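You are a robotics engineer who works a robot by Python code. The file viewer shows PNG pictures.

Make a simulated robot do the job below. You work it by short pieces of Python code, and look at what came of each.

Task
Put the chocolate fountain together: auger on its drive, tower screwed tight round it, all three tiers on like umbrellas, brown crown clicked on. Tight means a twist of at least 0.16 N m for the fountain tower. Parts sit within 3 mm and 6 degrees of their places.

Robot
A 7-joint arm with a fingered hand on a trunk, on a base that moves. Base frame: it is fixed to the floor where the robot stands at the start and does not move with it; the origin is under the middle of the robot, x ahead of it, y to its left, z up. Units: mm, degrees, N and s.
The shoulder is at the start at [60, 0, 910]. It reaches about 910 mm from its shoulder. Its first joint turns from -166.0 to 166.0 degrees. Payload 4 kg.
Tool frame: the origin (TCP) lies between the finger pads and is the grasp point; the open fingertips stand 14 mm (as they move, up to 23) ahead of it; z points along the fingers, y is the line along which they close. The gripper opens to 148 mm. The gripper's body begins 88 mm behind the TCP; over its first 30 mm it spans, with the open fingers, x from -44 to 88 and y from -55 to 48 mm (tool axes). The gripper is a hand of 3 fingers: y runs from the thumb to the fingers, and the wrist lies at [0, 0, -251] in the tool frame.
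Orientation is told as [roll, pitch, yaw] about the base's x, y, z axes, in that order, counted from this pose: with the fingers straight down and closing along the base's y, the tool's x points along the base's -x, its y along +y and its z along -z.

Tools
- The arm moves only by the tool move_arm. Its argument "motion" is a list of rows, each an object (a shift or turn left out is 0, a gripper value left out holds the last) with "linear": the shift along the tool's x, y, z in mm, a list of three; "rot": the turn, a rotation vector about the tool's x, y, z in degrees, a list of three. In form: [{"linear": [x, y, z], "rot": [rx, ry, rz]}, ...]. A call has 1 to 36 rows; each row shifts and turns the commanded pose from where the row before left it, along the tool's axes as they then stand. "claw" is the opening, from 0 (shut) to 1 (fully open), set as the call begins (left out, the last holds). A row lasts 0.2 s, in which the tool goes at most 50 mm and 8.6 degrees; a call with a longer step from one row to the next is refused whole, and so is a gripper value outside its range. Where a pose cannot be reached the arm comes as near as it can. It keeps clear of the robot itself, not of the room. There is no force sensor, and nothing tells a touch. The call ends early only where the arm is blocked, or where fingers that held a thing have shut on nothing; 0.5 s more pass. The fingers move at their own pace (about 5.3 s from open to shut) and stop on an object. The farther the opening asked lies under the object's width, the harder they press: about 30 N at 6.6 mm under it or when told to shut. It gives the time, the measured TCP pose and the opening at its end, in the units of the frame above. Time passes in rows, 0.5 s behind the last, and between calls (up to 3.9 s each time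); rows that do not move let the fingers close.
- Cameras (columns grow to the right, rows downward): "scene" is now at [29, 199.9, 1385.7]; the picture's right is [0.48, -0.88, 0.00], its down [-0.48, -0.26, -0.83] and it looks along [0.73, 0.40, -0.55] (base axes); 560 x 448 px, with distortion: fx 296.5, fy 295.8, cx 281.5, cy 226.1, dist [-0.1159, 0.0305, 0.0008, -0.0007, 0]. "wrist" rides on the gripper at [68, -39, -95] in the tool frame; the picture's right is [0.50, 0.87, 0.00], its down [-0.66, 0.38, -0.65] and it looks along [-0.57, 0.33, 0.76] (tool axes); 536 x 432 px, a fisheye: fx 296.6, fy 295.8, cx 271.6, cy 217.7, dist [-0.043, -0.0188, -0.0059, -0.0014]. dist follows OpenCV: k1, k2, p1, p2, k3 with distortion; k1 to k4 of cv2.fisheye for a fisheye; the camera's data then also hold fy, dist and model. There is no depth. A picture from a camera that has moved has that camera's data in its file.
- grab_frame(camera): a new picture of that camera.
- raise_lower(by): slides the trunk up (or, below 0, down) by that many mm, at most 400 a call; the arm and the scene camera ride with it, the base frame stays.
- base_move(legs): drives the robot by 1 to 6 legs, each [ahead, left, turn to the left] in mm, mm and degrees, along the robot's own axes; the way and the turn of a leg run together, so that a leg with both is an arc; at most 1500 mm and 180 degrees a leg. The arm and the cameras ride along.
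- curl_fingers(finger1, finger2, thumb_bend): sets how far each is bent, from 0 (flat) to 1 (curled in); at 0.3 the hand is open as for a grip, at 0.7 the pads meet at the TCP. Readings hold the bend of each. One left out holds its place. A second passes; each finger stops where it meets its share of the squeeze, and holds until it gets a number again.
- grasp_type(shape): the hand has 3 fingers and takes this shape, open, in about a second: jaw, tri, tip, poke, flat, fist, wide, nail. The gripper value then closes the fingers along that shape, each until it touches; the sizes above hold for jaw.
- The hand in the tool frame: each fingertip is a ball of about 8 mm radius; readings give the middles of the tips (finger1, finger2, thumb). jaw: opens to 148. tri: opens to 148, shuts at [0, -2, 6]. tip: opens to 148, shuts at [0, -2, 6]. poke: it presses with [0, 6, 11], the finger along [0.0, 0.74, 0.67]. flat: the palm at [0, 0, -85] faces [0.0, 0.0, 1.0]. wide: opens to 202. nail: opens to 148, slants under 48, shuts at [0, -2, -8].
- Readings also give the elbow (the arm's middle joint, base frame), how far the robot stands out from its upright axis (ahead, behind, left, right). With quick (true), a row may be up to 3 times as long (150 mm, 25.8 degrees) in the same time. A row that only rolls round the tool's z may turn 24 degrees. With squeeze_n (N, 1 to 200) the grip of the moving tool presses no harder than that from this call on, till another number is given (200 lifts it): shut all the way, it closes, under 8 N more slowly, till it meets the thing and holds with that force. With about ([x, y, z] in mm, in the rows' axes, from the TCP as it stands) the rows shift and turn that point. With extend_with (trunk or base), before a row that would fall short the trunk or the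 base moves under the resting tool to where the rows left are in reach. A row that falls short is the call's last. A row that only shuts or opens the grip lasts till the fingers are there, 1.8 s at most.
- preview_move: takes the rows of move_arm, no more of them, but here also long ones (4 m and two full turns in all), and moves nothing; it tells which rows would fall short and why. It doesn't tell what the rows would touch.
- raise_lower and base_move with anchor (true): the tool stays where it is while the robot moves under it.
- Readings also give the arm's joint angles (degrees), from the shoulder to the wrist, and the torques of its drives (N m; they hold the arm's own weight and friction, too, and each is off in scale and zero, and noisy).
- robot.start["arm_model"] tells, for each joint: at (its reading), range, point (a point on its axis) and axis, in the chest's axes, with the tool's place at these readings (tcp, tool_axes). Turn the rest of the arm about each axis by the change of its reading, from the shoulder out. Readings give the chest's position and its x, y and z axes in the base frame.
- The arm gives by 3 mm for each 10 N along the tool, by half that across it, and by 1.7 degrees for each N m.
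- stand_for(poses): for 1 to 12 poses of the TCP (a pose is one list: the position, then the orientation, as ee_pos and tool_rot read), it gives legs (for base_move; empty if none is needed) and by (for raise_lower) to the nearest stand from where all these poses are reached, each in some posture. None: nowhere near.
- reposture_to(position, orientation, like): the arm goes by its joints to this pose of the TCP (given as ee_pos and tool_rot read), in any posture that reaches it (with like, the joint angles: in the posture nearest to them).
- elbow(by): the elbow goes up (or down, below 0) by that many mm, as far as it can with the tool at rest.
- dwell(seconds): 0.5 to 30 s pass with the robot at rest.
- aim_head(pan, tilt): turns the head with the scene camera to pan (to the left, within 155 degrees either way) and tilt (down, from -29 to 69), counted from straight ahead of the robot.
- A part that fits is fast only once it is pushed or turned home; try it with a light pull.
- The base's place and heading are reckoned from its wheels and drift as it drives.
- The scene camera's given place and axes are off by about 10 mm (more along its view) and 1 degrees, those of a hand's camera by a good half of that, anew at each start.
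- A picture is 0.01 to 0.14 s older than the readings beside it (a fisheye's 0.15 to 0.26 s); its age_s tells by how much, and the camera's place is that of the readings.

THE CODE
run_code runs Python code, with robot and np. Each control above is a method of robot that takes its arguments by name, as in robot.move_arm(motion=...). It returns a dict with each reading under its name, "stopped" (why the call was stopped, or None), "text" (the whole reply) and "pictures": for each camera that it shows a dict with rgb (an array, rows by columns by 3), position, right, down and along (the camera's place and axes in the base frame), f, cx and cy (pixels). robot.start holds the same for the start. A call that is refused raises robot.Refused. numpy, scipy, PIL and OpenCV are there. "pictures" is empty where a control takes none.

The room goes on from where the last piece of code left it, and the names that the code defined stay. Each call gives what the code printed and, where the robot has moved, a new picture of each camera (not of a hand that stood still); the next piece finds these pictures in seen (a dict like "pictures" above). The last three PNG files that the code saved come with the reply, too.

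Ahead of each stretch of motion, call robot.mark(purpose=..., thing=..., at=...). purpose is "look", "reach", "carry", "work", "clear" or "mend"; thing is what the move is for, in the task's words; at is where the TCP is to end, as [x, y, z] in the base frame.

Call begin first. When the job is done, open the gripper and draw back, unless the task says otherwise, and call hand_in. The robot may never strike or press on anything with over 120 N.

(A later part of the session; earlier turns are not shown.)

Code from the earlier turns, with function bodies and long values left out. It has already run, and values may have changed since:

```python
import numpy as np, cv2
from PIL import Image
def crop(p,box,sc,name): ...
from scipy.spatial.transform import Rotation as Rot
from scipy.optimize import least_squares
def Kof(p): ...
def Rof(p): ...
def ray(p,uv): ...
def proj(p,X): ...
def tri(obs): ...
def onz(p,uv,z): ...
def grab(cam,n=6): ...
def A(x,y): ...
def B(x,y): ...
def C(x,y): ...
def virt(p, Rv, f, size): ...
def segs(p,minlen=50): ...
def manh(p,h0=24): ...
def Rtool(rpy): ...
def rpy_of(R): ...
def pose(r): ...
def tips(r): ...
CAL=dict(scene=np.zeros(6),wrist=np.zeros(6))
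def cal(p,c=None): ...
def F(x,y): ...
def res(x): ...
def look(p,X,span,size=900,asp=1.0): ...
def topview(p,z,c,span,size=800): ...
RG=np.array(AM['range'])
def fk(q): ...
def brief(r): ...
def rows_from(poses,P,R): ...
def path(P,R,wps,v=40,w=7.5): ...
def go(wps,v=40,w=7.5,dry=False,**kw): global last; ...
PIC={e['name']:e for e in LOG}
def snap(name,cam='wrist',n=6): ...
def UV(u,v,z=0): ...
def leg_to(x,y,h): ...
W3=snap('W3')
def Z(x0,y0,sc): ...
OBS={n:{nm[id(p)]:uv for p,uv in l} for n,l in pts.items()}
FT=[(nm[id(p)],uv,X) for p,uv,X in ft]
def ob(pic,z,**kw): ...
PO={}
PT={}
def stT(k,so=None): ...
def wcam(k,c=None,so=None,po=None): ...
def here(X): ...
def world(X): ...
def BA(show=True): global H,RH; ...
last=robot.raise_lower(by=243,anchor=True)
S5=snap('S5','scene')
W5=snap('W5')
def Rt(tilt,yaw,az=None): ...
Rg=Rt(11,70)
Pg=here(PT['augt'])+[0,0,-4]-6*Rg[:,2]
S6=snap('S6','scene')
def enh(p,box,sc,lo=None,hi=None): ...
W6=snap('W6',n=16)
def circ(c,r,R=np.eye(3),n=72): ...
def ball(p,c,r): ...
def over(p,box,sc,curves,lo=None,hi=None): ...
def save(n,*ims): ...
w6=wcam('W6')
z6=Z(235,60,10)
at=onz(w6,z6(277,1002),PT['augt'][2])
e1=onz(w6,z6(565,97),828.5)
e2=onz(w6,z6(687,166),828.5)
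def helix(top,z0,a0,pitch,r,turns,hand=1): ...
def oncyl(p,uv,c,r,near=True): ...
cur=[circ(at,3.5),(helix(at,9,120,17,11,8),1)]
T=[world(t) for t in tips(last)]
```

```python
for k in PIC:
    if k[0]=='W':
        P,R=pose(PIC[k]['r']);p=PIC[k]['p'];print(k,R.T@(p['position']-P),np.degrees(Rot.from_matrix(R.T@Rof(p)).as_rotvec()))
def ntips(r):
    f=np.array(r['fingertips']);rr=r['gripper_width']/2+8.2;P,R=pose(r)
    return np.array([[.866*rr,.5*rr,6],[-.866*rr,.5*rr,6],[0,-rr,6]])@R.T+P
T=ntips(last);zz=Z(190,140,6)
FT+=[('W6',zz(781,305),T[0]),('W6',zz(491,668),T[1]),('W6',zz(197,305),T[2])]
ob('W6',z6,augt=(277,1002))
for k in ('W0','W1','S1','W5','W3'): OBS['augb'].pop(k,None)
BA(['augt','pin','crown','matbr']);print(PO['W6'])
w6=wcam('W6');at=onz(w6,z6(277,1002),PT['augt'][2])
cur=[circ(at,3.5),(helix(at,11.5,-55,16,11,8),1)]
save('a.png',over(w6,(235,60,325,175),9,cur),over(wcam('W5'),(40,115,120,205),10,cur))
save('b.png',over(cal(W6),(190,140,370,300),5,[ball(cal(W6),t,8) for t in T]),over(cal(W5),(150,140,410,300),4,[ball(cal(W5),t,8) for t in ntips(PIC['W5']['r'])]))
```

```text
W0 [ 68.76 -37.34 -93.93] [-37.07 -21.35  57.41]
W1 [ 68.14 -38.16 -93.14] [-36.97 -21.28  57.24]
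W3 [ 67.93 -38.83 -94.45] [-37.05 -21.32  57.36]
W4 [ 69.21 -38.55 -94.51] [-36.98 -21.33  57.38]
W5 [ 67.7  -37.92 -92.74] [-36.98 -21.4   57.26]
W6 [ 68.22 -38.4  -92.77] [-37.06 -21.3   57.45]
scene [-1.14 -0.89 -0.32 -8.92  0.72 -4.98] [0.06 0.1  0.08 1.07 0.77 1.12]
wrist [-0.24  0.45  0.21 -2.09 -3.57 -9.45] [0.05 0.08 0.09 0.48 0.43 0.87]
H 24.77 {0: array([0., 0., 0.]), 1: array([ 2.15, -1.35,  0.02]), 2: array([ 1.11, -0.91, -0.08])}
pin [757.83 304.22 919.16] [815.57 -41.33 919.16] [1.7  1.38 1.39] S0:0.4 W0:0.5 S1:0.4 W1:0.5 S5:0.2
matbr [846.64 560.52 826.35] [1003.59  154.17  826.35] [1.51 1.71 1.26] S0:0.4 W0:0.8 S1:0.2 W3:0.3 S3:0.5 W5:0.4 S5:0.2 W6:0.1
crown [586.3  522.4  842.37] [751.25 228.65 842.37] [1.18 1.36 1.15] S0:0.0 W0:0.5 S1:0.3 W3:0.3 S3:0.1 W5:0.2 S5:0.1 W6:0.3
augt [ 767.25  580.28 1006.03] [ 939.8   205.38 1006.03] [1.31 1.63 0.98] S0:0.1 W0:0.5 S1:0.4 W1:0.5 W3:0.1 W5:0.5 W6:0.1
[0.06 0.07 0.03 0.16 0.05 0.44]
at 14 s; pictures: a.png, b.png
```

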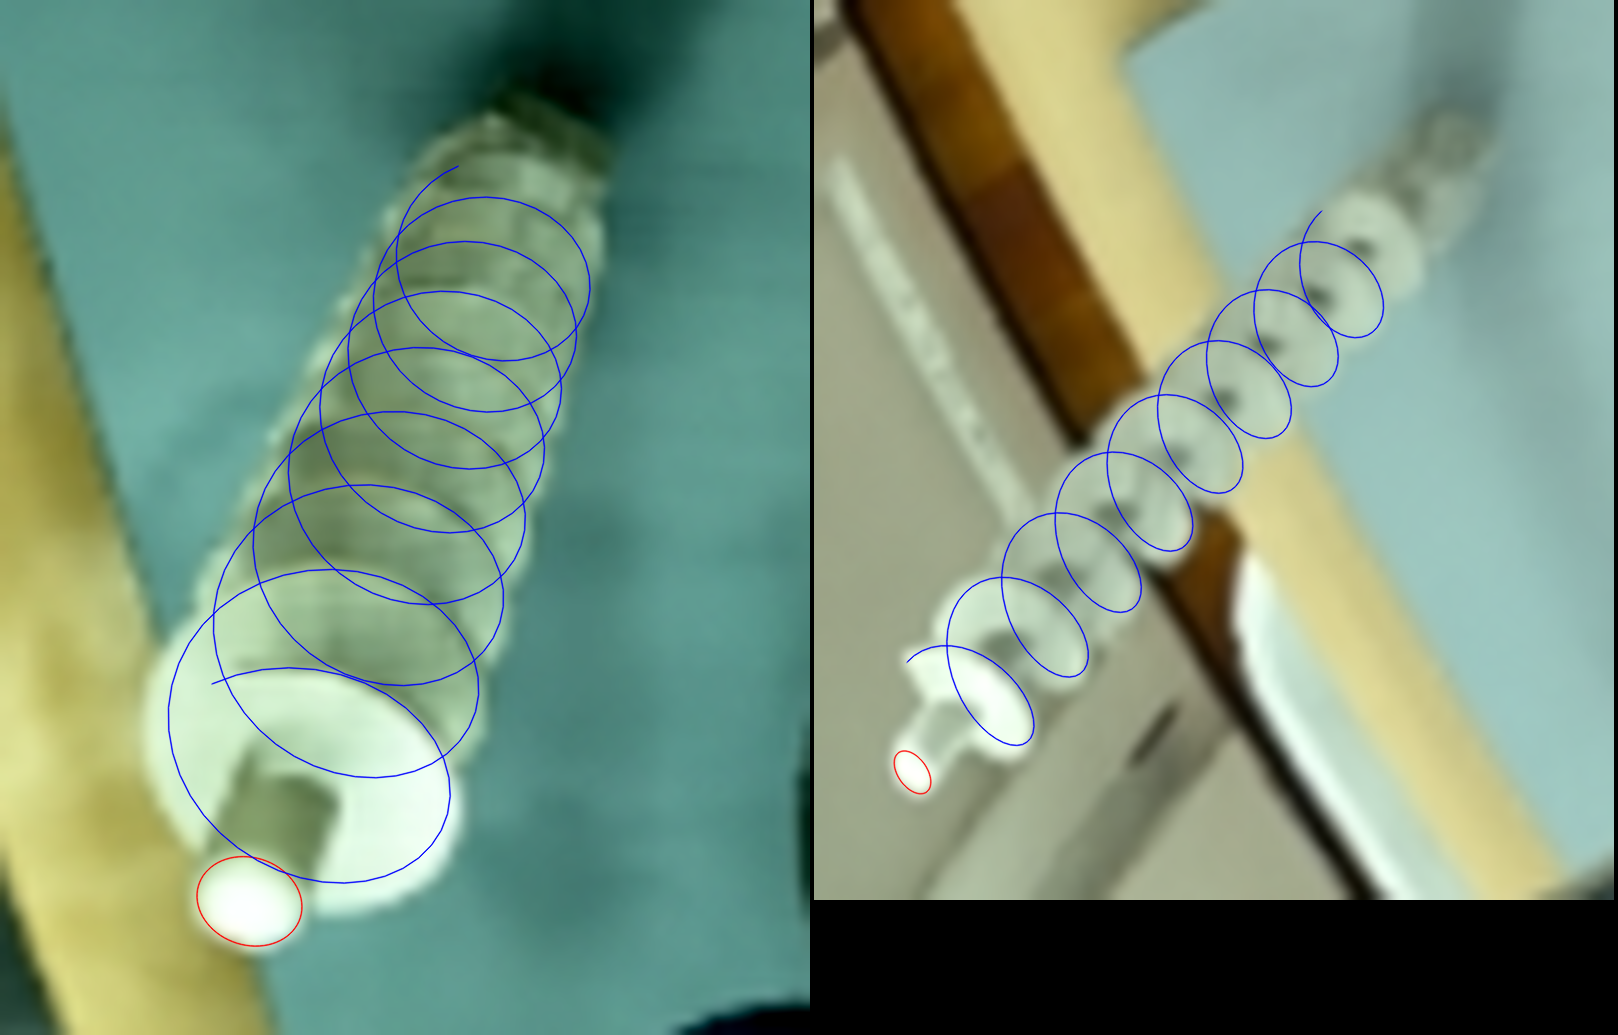

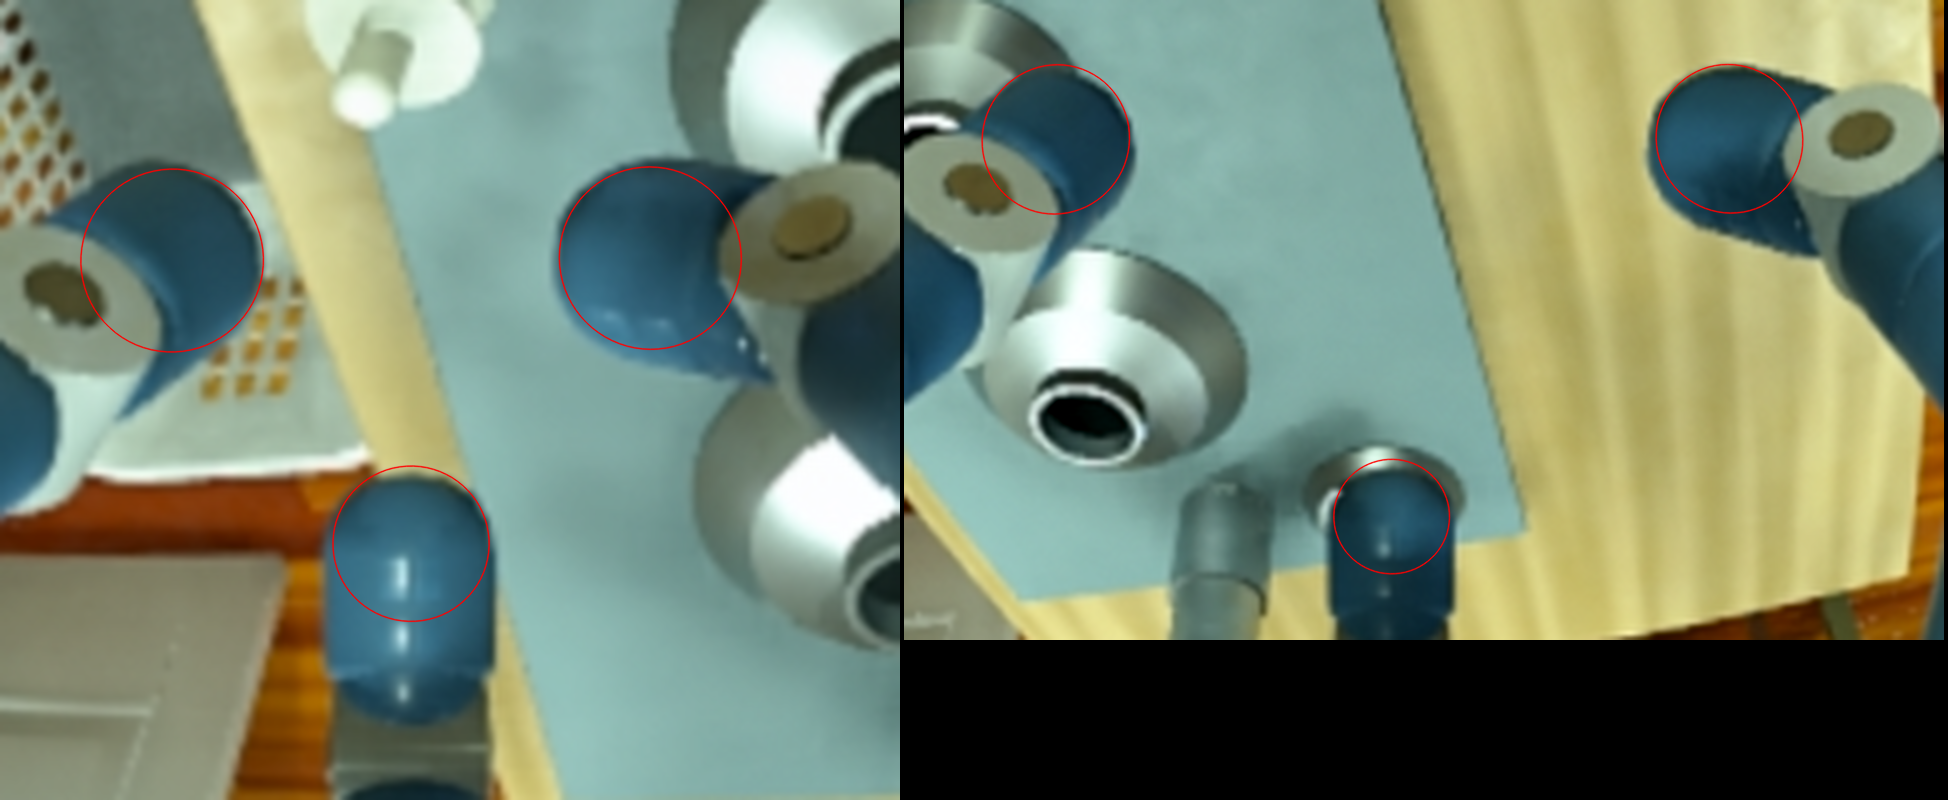

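```python
def ik(P,R,q0=None,r=None):
    r=r or last;q0=np.array(r['joint angles'] if q0 is None else q0,float);Cx=np.array(r['chest axes']);c=np.array(r['chest position'])
    Pl=Cx@(P-c);Rl=Cx@R
    def f(q):
        p,Rr,_=fk(q);return np.r_[p-Pl,300*Rot.from_matrix(Rl.T@Rr).as_rotvec(),.003*(q-q0),.01*(q[2]-q0[2])]
    o=least_squares(f,np.clip(q0,RG[:,0]+.01,RG[:,1]-.01),bounds=(RG[:,0],RG[:,1]));return o.x.round(1),round(float(np.linalg.norm(o.fun[:6])),1)
print(ik(*pose(last)))
AT=here(at)
for t in (8,9,10,11):
    Rg=Rt(t,55);Pg=AT+[0,0,-25]-6*Rg[:,2];print(t,ik(Pg,Rg),ik(Pg+[0,0,35],Rg))
    go([(Pg+[0,0,35],Rg),(Pg,Rg)],v=15,dry=True)
```

```text
(array([  -2. ,   57.7,    1.6,   38.1,   -1.9,   73.5, -132.4]), 0.0)
8 (array([  -2.1,   70.9,    1.4,   24.2,   -1.6,   76.9, -117.8]), 0.0) (array([  -2.1,   73.6,    2.4,   12.6,   -2.6,   85.6, -117.8]), 1.5)
6 every row is in reach
fingertips at the last pose, as now bent (base frame): [[744.0, 572.0, 976.0], [768.0, 606.0, 981.0], [785.0, 568.0, 981.0]]
9 (array([  -2.1,   68. ,    1.3,   30.3,   -1.6,   72.8, -117.7]), 0.0) (array([  -2.1,   68.7,    1.4,   22.7,   -1.7,   79.7, -117.8]), 0.0)
6 every row is in reach
fingertips at the last pose, as now bent (base frame): [[744.0, 572.0, 976.0], [768.0, 606.0, 982.0], [785.0, 569.0, 982.0]]
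10 (array([  -2.1,   65.8,    1.2,   34.7,   -1.6,   69.5, -117.6]), 0.0) (array([  -2.1,   65.4,    1.3,   29.3,   -1.6,   75.3, -117.7]), 0.0)
6 every row is in reach
fingertips at the last pose, as now bent (base frame): [[744.0, 572.0, 975.0], [768.0, 606.0, 982.0], [785.0, 568.0, 982.0]]
11 (array([  -2. ,   64. ,    1.2,   38.5,   -1.6,   66.6, -117.5]), 0.0) (array([  -2.1,   63.1,    1.3,   34. ,   -1.6,   71.9, -117.6]), 0.0)
6 every row is in reach
fingertips at the last pose, as now bent (base frame): [[744.0, 572.0, 975.0], [768.0, 606.0, 982.0], [785.0, 568.0, 982.0]]
at 14 s; pictures: scene, wrist
```

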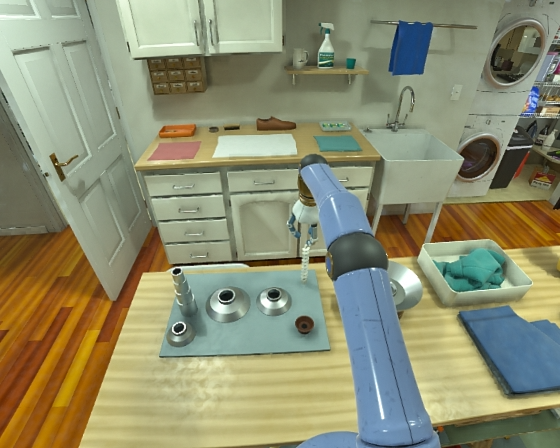

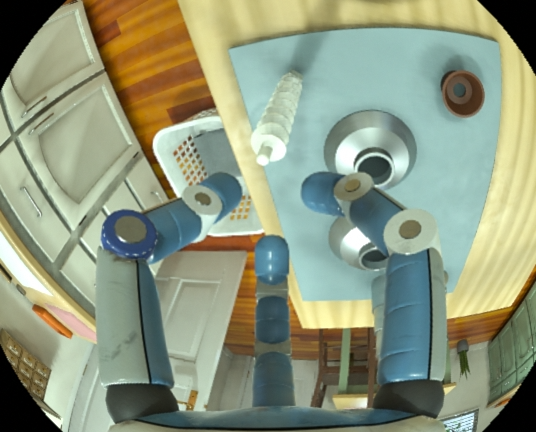

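```python
Rg=Rt(9,55);Pg=AT+[0,0,-25]-6*Rg[:,2]
robot.mark(purpose='reach',thing='auger',at=list(Pg))
go([(Pg+[0,0,35],Rg),(Pg,Rg)],v=15,claw=0.27);print(Pg,rpy_of(Rg))
W7=snap('W7');w7=wcam('W7')
cur=[circ(at,3.5),(helix(at,10,-60,16.2,12.5,9),1)]+[(ball(w7,world(t),8),2) for t in ntips(last)]
save('a.png',over(w7,(170,60,370,300),5,cur))
```

```text
{'stopped': None, 'time': 15.5, 'ee_pos': [767.1, 582.9, 985.1], 'tool_rot': [-4.4, -7.7, 55.3], 'gripper_width': 38.8, 'bend': [0.59, 0.59, 0.59], 'fingertips': [[24.3, 14.0, 5.7], [-24.2, 14.4, 5.9], [0.1, -27.8, 6.7]], 'joint angles': [-2.5, 69.2, 0.1, 28.2, -0.2, 73.7, -117.9], 'joint torques': [0.17, -22.46, -0.14, -6.26, -0.05, -0.18, 0.0], 'robot x, y, heading': [95.8, 243.9, 24.4], 'chest position': [94.7, 245.3, 1151.9], 'stands out': [789.0, 346.0, 327.0, 301.0]}
[765.21 580.92 986.96] [-4.56 -7.77 55.31]
at 15 s; pictures: scene, wrist, a.png
```

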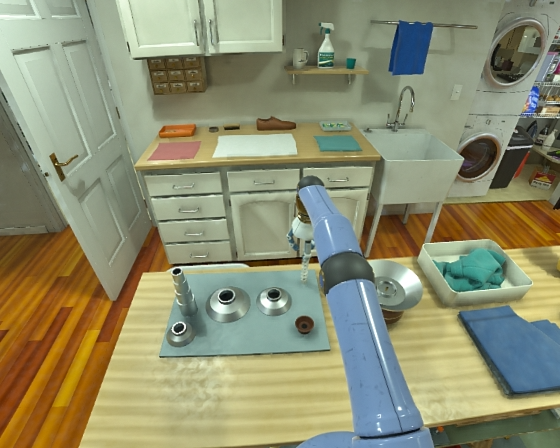

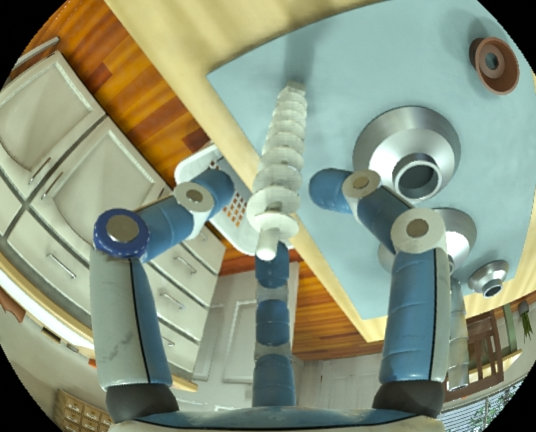

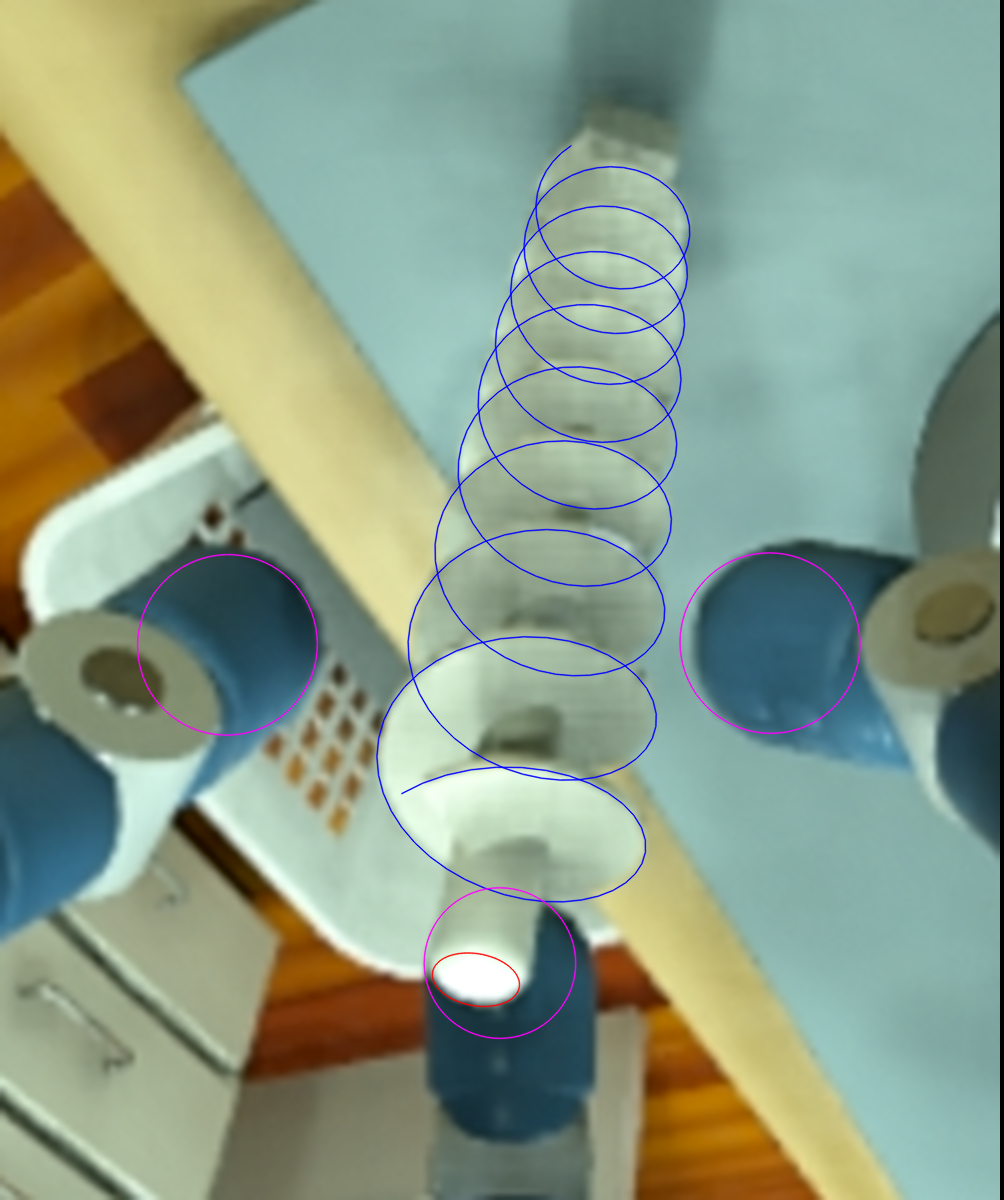

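```python
P6,R6=pose(PIC['W6']['r']);c6=cal(W6,CAL['wrist']+np.r_[0,0,0,PO['W6'][3:]])
TCp=R6.T@(c6['position']-P6)
TCR=Rot.from_rotvec(np.radians([-37.02,-21.33,57.35])).as_matrix()@Rot.from_rotvec(np.radians(CAL['wrist'][:3])).as_matrix()
print(TCp)
def tcam(p):
    q=dict(p);q['position']=TCp;q['right'],q['down'],q['along']=TCR.T;return q
def tool_from(w): R=Rof(w)@TCR.T;return w['position']-R@TCp,R
z7=Z(170,60,5)
ob('W7',z7,augt=(476,979),matbr=(179,77))
e1=onz(w7,z7(592,103),826.4);e2=onz(w7,z7(682,126),826.4);print('foot',e1-at,e2-at,np.degrees(np.arctan2(*(e2-e1)[[1,0]])))
Pw,Rw=tool_from(w7);d=world(Pg)-Pw;print(Pw,d)
d[2]*=.5
P,R=pose(last)
rows=rows_from([(P+d,R)],P,R)+[{}]*3
robot.mark(purpose='reach',thing='auger',at=list(P+d))
rows=[rows[0]]+[dict(linear=[0,0,0])]*10
last=robot.move_arm(motion=rows,claw=0,squeeze_n=7);brief(last)
W8=snap('W8');w8=wcam('W8')
cur=[circ(at,3.5),(helix(at,10,-60,16.2,12.5,9),1)]
save('a.png',over(w8,(170,60,370,300),5,cur))
```

```text
[ 74.67 -44.35 -97.28]
foot [   4.78  -10.46 -179.63] [ -10.67   -5.73 -179.63] 162.99146701431
[766.93 580.11 986.87] [-0.5  -0.33  0.09]
{'stopped': None, 'time': 18.8, 'ee_pos': [764.1, 582.8, 985.9], 'tool_rot': [-4.4, -7.7, 55.3], 'gripper_width': 19.3, 'bend': [0.64, 0.67, 0.64], 'fingertips': [[16.7, 9.4, 6.4], [-11.4, 7.1, 6.4], [-1.2, -19.0, 5.3]], 'joint angles': [-2.5, 68.6, 0.1, 29.3, -0.2, 73.2, -117.9], 'joint torques': [0.07, -21.99, -0.1, -6.35, -0.07, -0.2, 0.0], 'robot x, y, heading': [95.8, 243.9, 24.4], 'chest position': [94.7, 245.2, 1151.9], 'stands out': [785.0, 346.0, 327.0, 301.0]}
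at 19 s; pictures: scene, wrist, a.png
```

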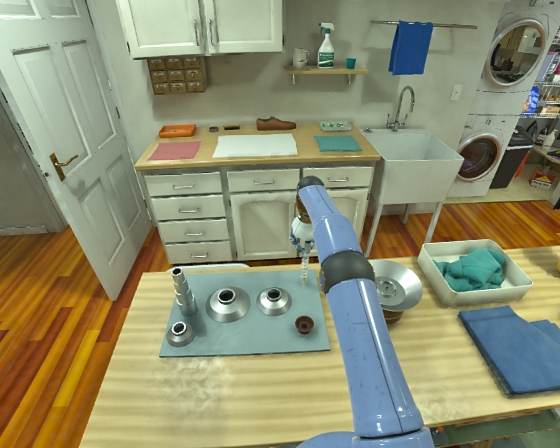

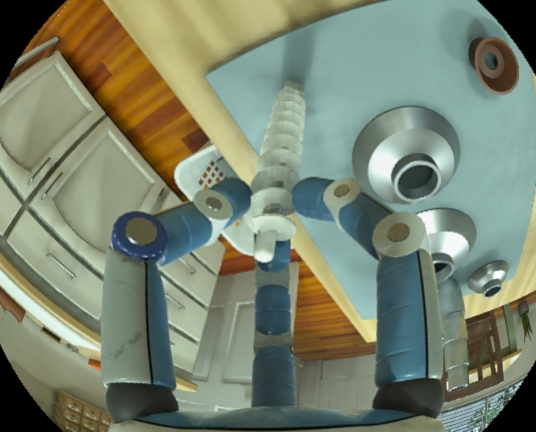

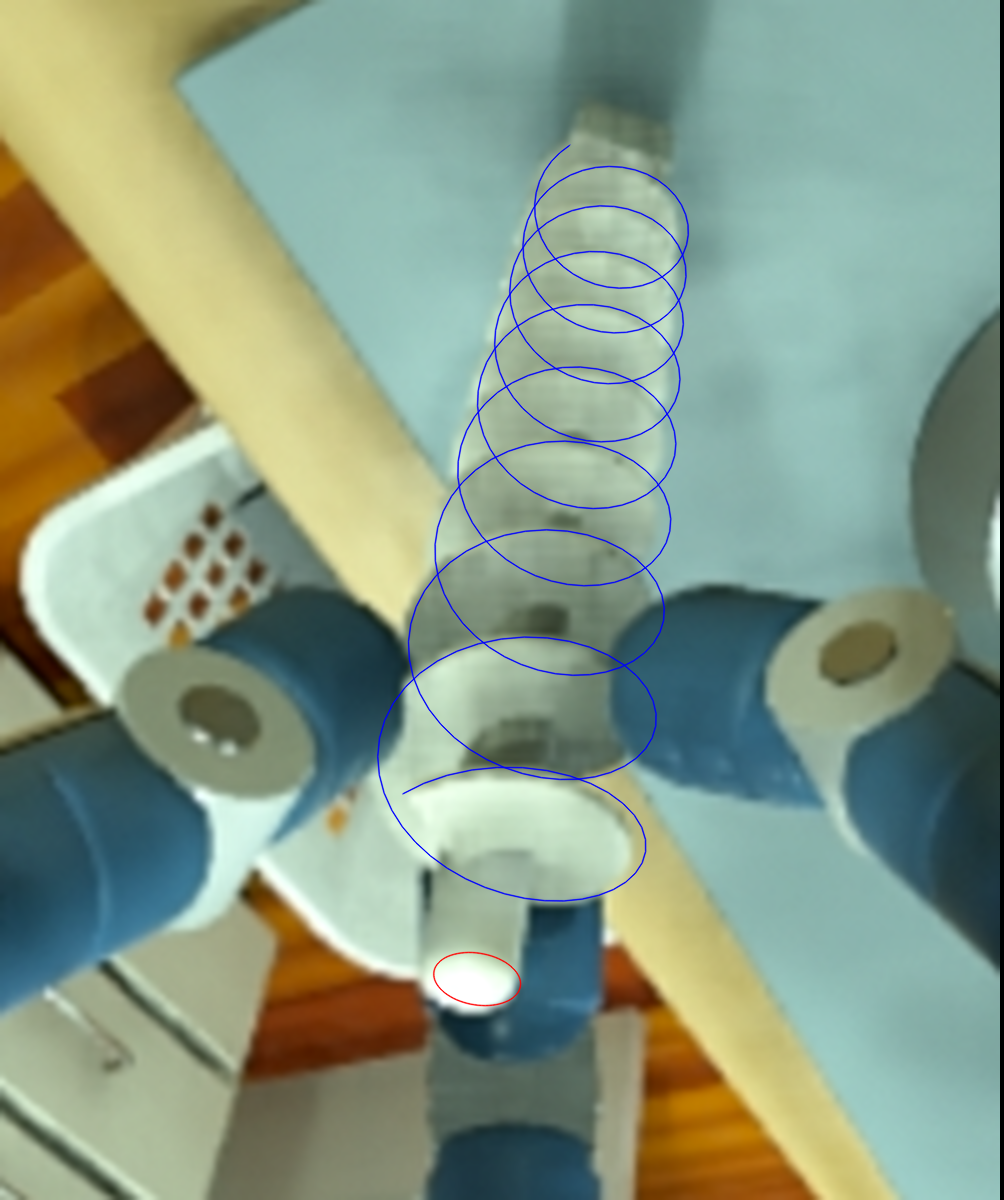

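```python
def now(p=None):
    p=p or robot.grab_frame(camera='wrist')['pictures']['wrist']
    return tool_from(cal(p))
def go(wps,v=40,w=7.5,dry=False,tail=0,**kw):
    global last
    rows=path(*now(),wps,v,w)+[dict(linear=[0,0,0])]*tail
    t=robot.preview_move(motion=rows[:36])['text']
    if dry or not t.startswith('every row'): print(len(rows),t);return
    for i in range(0,len(rows),36):
        last=robot.move_arm(motion=rows[i:i+36],**kw)
        if last['stopped']: break
    brief(last)
    for l in last['text'].split('\n'):
        if l.split(':')[0] not in last: print('>>',l)
    P,R=now();print('now',P,rpy_of(R),'err',P-wps[-1][0]);return last
def brief(r):
    print({k:r[k] for k in ('stopped','time','ee_pos','tool_rot','gripper_width','bend','fingertips','joint angles','joint torques','robot x, y, heading') if k in r})
P,R=now()
tg=P+UV(-25,0,50)
robot.mark(purpose='carry',thing='auger',at=list(tg))
go([(P+[0,0,15],R),(tg,R)],v=10)
W9=snap('W9');S9=snap('S9','scene')
Pw,Rw=tool_from(w8)
cur=[(circ(at,3.5)-Pw)@Rw,((helix(at,10,-60,16.2,12.5,9)-Pw)@Rw,1)]
save('a.png',over(tcam(W9),(170,60,370,300),5,cur),enh(S9,(270,200,340,300),10))
```

```text
{'stopped': None, 'time': 20.6, 'ee_pos': [742.4, 570.7, 1036.0], 'tool_rot': [-4.4, -8.0, 55.3], 'gripper_width': 19.2, 'bend': [0.64, 0.67, 0.64], 'fingertips': [[16.7, 9.4, 6.4], [-10.5, 6.5, 5.7], [-1.2, -19.0, 5.3]], 'joint angles': [-2.4, 56.6, 0.3, 44.0, -0.5, 70.4, -117.7], 'joint torques': [-0.41, -20.62, -0.27, -6.35, -0.03, -0.12, 0.07], 'robot x, y, heading': [95.8, 243.9, 24.4]}
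now [ 741.7   569.27 1038.55] [-4.36 -7.9  55.33] err [-1.29 -1.2   1.35]
at 21 s; pictures: scene, wrist, a.png
```

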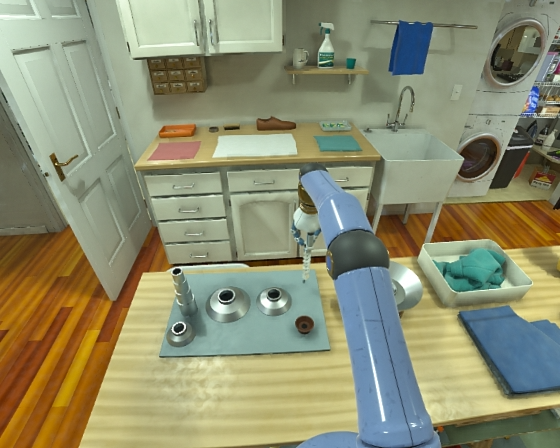

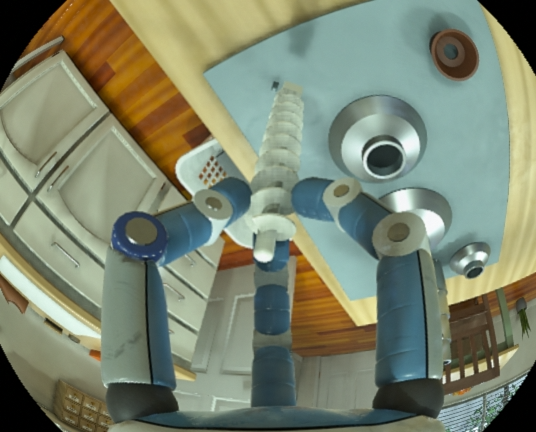

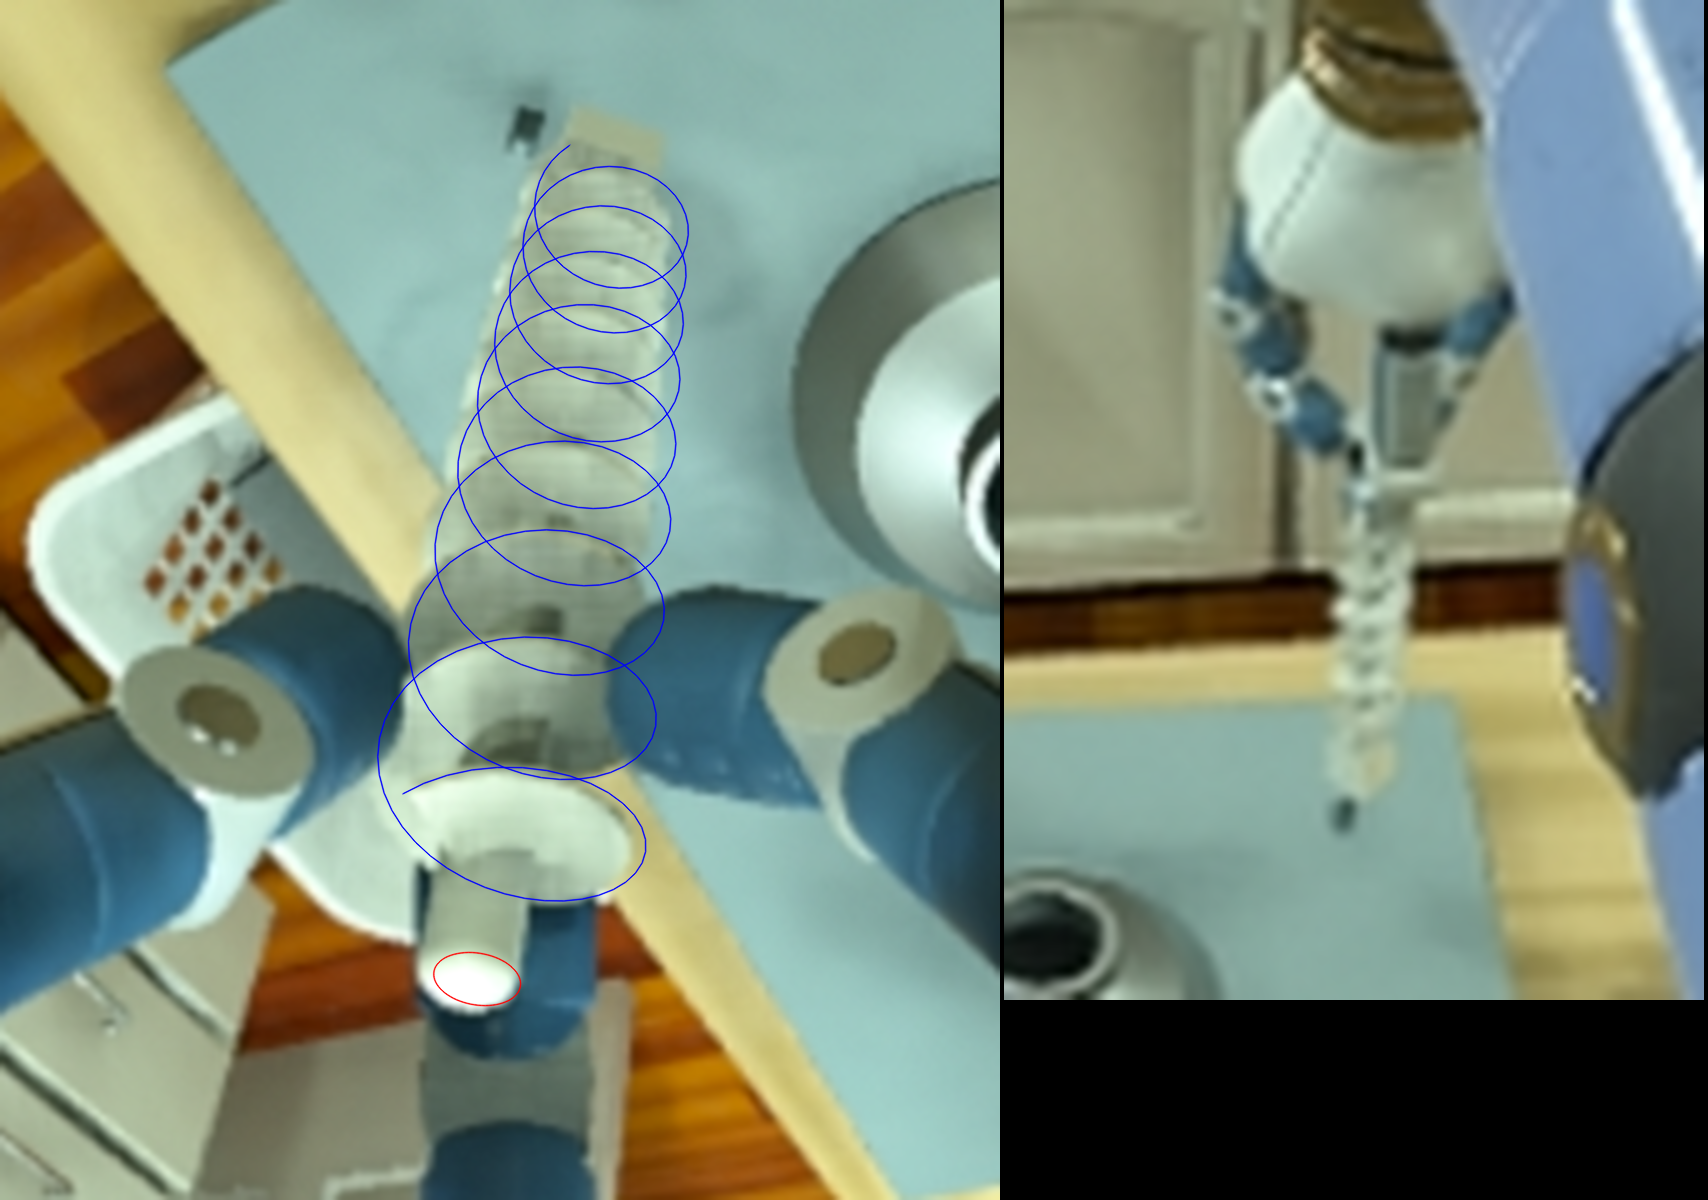

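```python
def fitcirc(obs,x0,fix={}):
    def f(x):
        x=x.copy()
        for k,v in fix.items(): x[k]=v
        o=[]
        for p,uvs in obs:
            c=proj(p,circ(x[:3],x[3],n=720))
            for uv in uvs:
                i=np.linalg.norm(c[:-1]-uv,axis=1).argmin();t=c[i+1]-c[i];t/=np.linalg.norm(t);o.append(t[0]*(uv-c[i])[1]-t[1]*(uv-c[i])[0])
        return np.array(o)
    o=least_squares(f,np.array(x0,float),loss='soft_l1',f_scale=.4,diff_step=1e-6);x=o.x
    for k,v in fix.items(): x[k]=v
    return x,round(float(np.sqrt(np.mean(o.fun**2))),2)
z5=Z(150,245,5.5)
rim=fitcirc([(wcam('S0'),[B(*a) for a in [(153,290),(360,158),(600,208),(762,370),(690,478),(500,503),(300,447)]]),(wcam('W0'),[C(*a) for a in[(90,385),(300,283),(483,370),(260,485),(420,450)]]),(wcam('S5'),[z5(*a) for a in[(1127,190),(1280,83),(1350,365),(1497,270),(1200,312)]])],[758,304,945,100]);print('rim',rim)
flo=fitcirc([(wcam('S0'),[B(*a) for a in [(263,370),(400,303),(540,335),(608,420)]]),(wcam('S5'),[z5(*a) for a in[(1194,245),(1290,176),(1403,265),(1310,335)]]),(wcam('W1'),[F(469,690),F(415,716),F(380,622)])],[758,304,900,55]);print('floor',flo)
```

```text
rim (array([756.88, 303.82, 937.61, 105.69]), 0.61)
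floor (array([756.92, 304.65, 904.23,  60.32]), 0.32)
at 21 s; pictures: none, as the robot has not moved
```

```python
Pw,Rw=tool_from(w8)
foot_t=(at+[0,0,-179.6]-Pw)@Rw
P,R=now();PIN=here(PT['pin'])
def tcp_for(X,R,pt): return np.array(X,float)-R@pt
f0=P+R@foot_t;print(f0)
wp=[(tcp_for(UV(860,150,960),R,foot_t),R),(tcp_for(UV(830,50,970),R,foot_t),R),(tcp_for(PIN+[0,10,30],R,foot_t),R)]
robot.mark(purpose='carry',thing='auger',at=list(wp[-1][0]))
go(wp,v=25)
W10=snap('W10',n=16);S10=snap('S10','scene')
save('a.png',enh(W10,(210,10,350,130),10))
crop(W10,(0,0,536,432),2.5,'b.png')
```

```text
[742.33 569.87 877.78]
{'stopped': None, 'time': 23.9, 'ee_pos': [753.3, 317.0, 1107.0], 'tool_rot': [-4.3, -7.8, 55.3], 'gripper_width': 19.4, 'bend': [0.64, 0.67, 0.64], 'fingertips': [[16.7, 9.4, 6.4], [-11.8, 5.9, 6.1], [-1.2, -19.0, 5.3]], 'joint angles': [20.9, 40.7, -1.0, 61.1, 4.5, 70.0, -143.3], 'joint torques': [0.09, -18.12, -0.37, -6.32, -0.05, -0.24, 0.05], 'robot x, y, heading': [95.8, 243.9, 24.4]}
now [ 755.07  316.12 1108.92] [-4.39 -7.81 55.26] err [-1.3   1.38 -1.01]
at 24 s; pictures: scene, wrist, a.png, b.png
```

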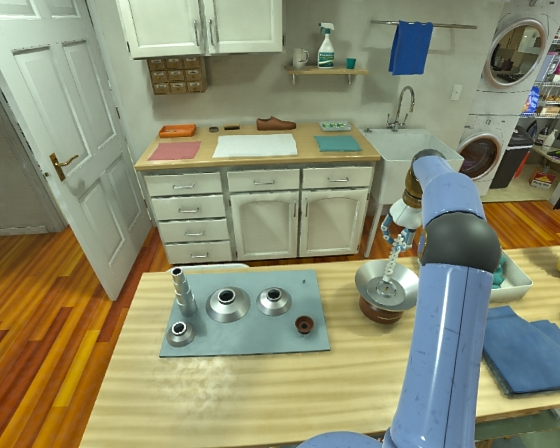

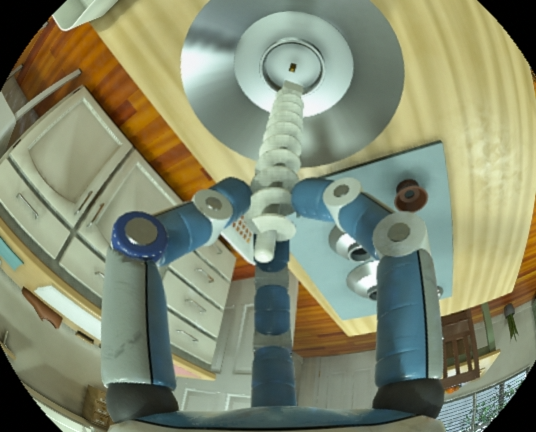

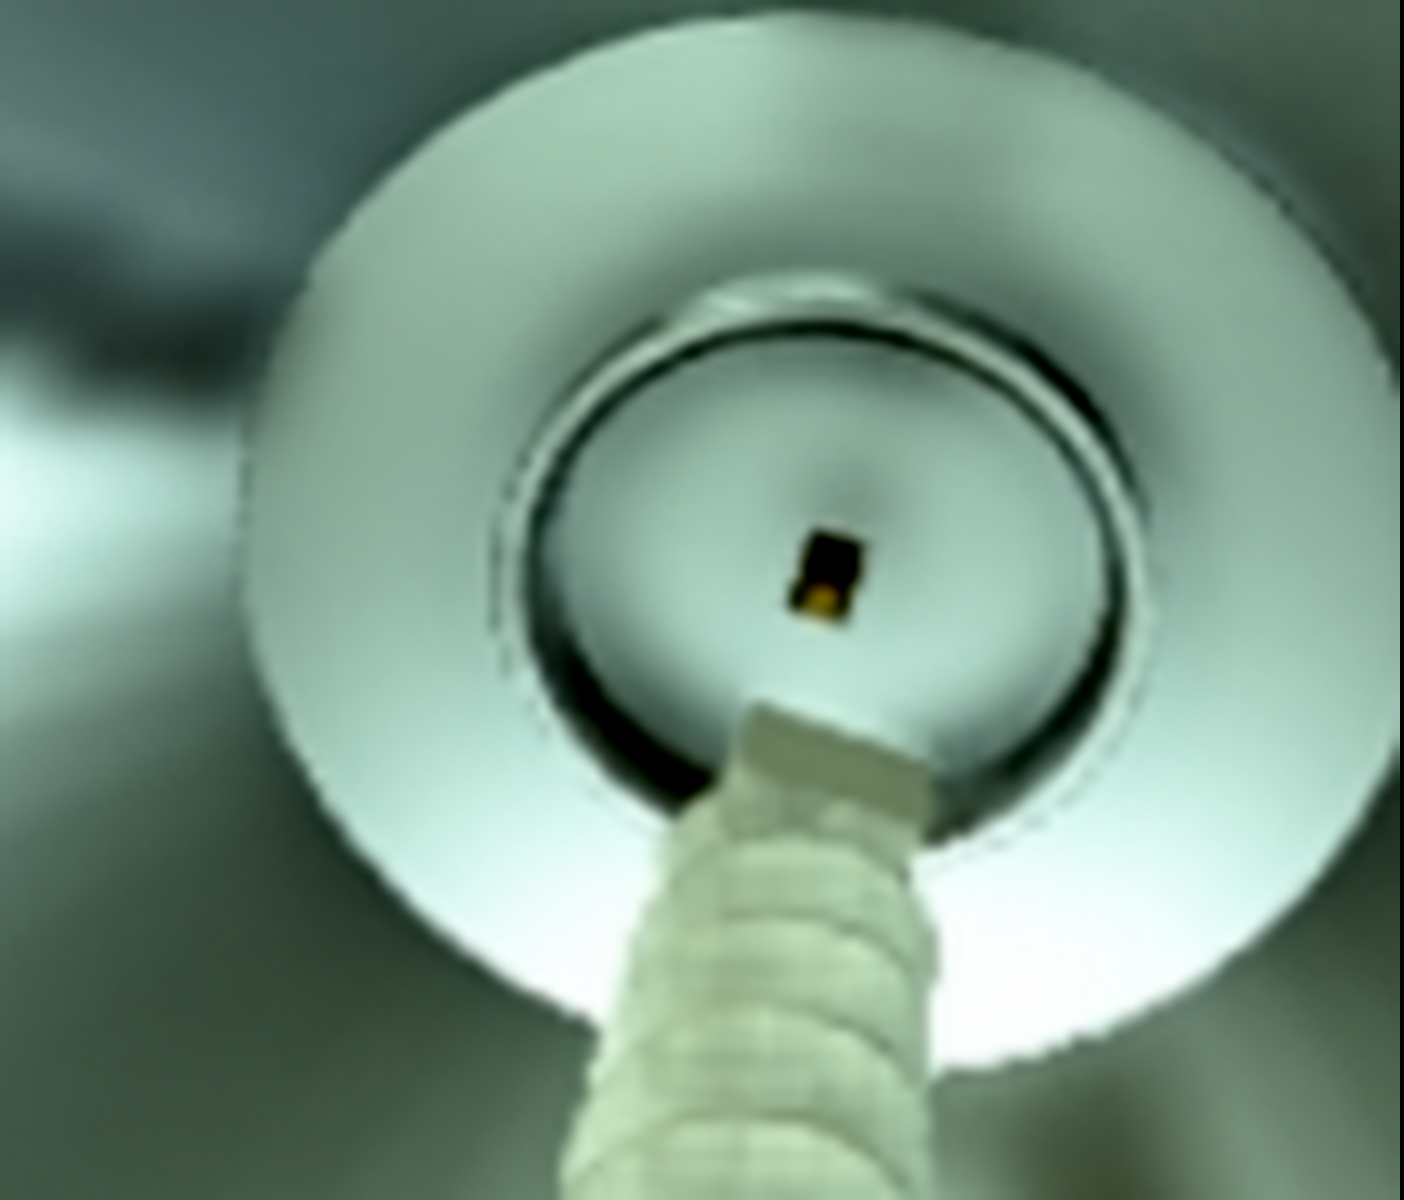

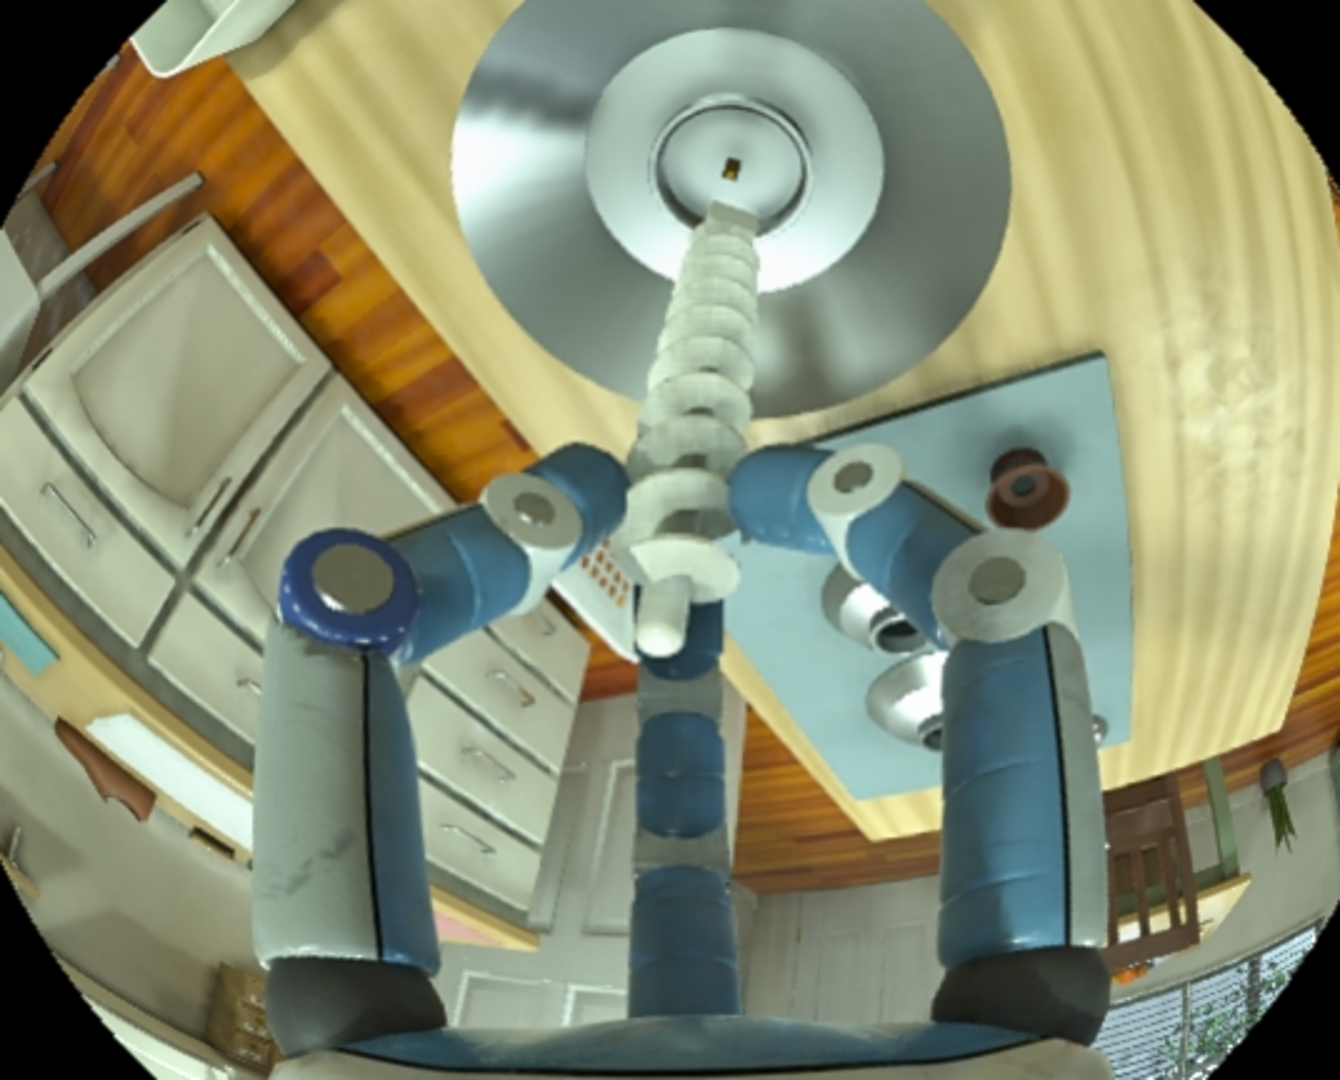

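```python
z10=Z(210,10,10)
ob('W10',z10,pin=(820,602));ob('W10',F,matfr=(1105,357),crown=(1024,484),matbl=(857,800),tabbl=(873,842),tabfl=(1284,729),matfl=(1129,743))
ob('W9',z7,matbr=(165,67))
BA(['augt','pin','crown','matbr'])
w10=wcam('W10');print(PO['W10'])
def tv(p,z,c,span,size=700):
    im=topview(p,z,c,span,size).astype(float);lo,hi=np.percentile(im,[.2,99.8]);im=np.clip((im-lo)/(hi-lo)*255,0,255).astype(np.uint8).copy()
    return im
def tvxy(c,span,size=700): return lambda px,py: np.array([c[0]+span/2-py*span/(size-1),c[1]+span/2-px*span/(size-1)])
Pw,Rw=tool_from(w10);f=Pw+Rw@foot_t;print(f)
save('a.png',tv(w10,f[2],f,40),tv(w10,904,PT['pin'],24))
save('b.png',enh(S10,(350,210,430,330),9))
```

```text
scene [-1.13 -0.84 -0.27 -9.36  0.49 -4.79] [0.06 0.09 0.08 1.   0.76 1.02]
wrist [-0.27  0.41  0.27 -2.1  -3.39 -9.43] [0.04 0.07 0.08 0.4  0.38 0.82]
H 24.7 {0: array([0., 0., 0.]), 1: array([ 2.47, -1.52,  0.01]), 2: array([ 1.4 , -0.91, -0.08])}
pin [759.9  304.46 918.41] [817.6  -40.98 918.41] [1.18 1.14 1.1 ] S0:0.4 W0:0.4 S1:0.4 W1:0.9 S5:0.1 W10:0.2
matbr [846.06 559.32 827.47] [1002.38  154.55  827.47] [1.32 1.44 1.15] S0:0.4 W0:0.6 S1:0.1 W3:0.4 S3:0.5 W5:0.2 S5:0.1 W6:0.6 W7:0.5 W9:0.3
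crown [586.51 522.07 842.9 ] [751.01 229.18 842.9 ] [1.09 1.18 1.05] S0:0.1 W0:0.5 S1:0.3 W3:0.3 S3:0.2 W5:0.1 S5:0.0 W6:0.2 W10:0.7
augt [ 767.4   579.67 1006.77] [ 939.42  205.92 1006.77] [1.16 1.42 0.89] S0:0.1 W0:0.5 S1:0.4 W1:0.5 W3:0.1 W5:0.3 W6:0.2 W7:0.1
[-0.03 -0.03  0.04  0.04 -0.02  0.16]
[756.85 315.93 948.25]
at 24 s; pictures: a.png, b.png
```

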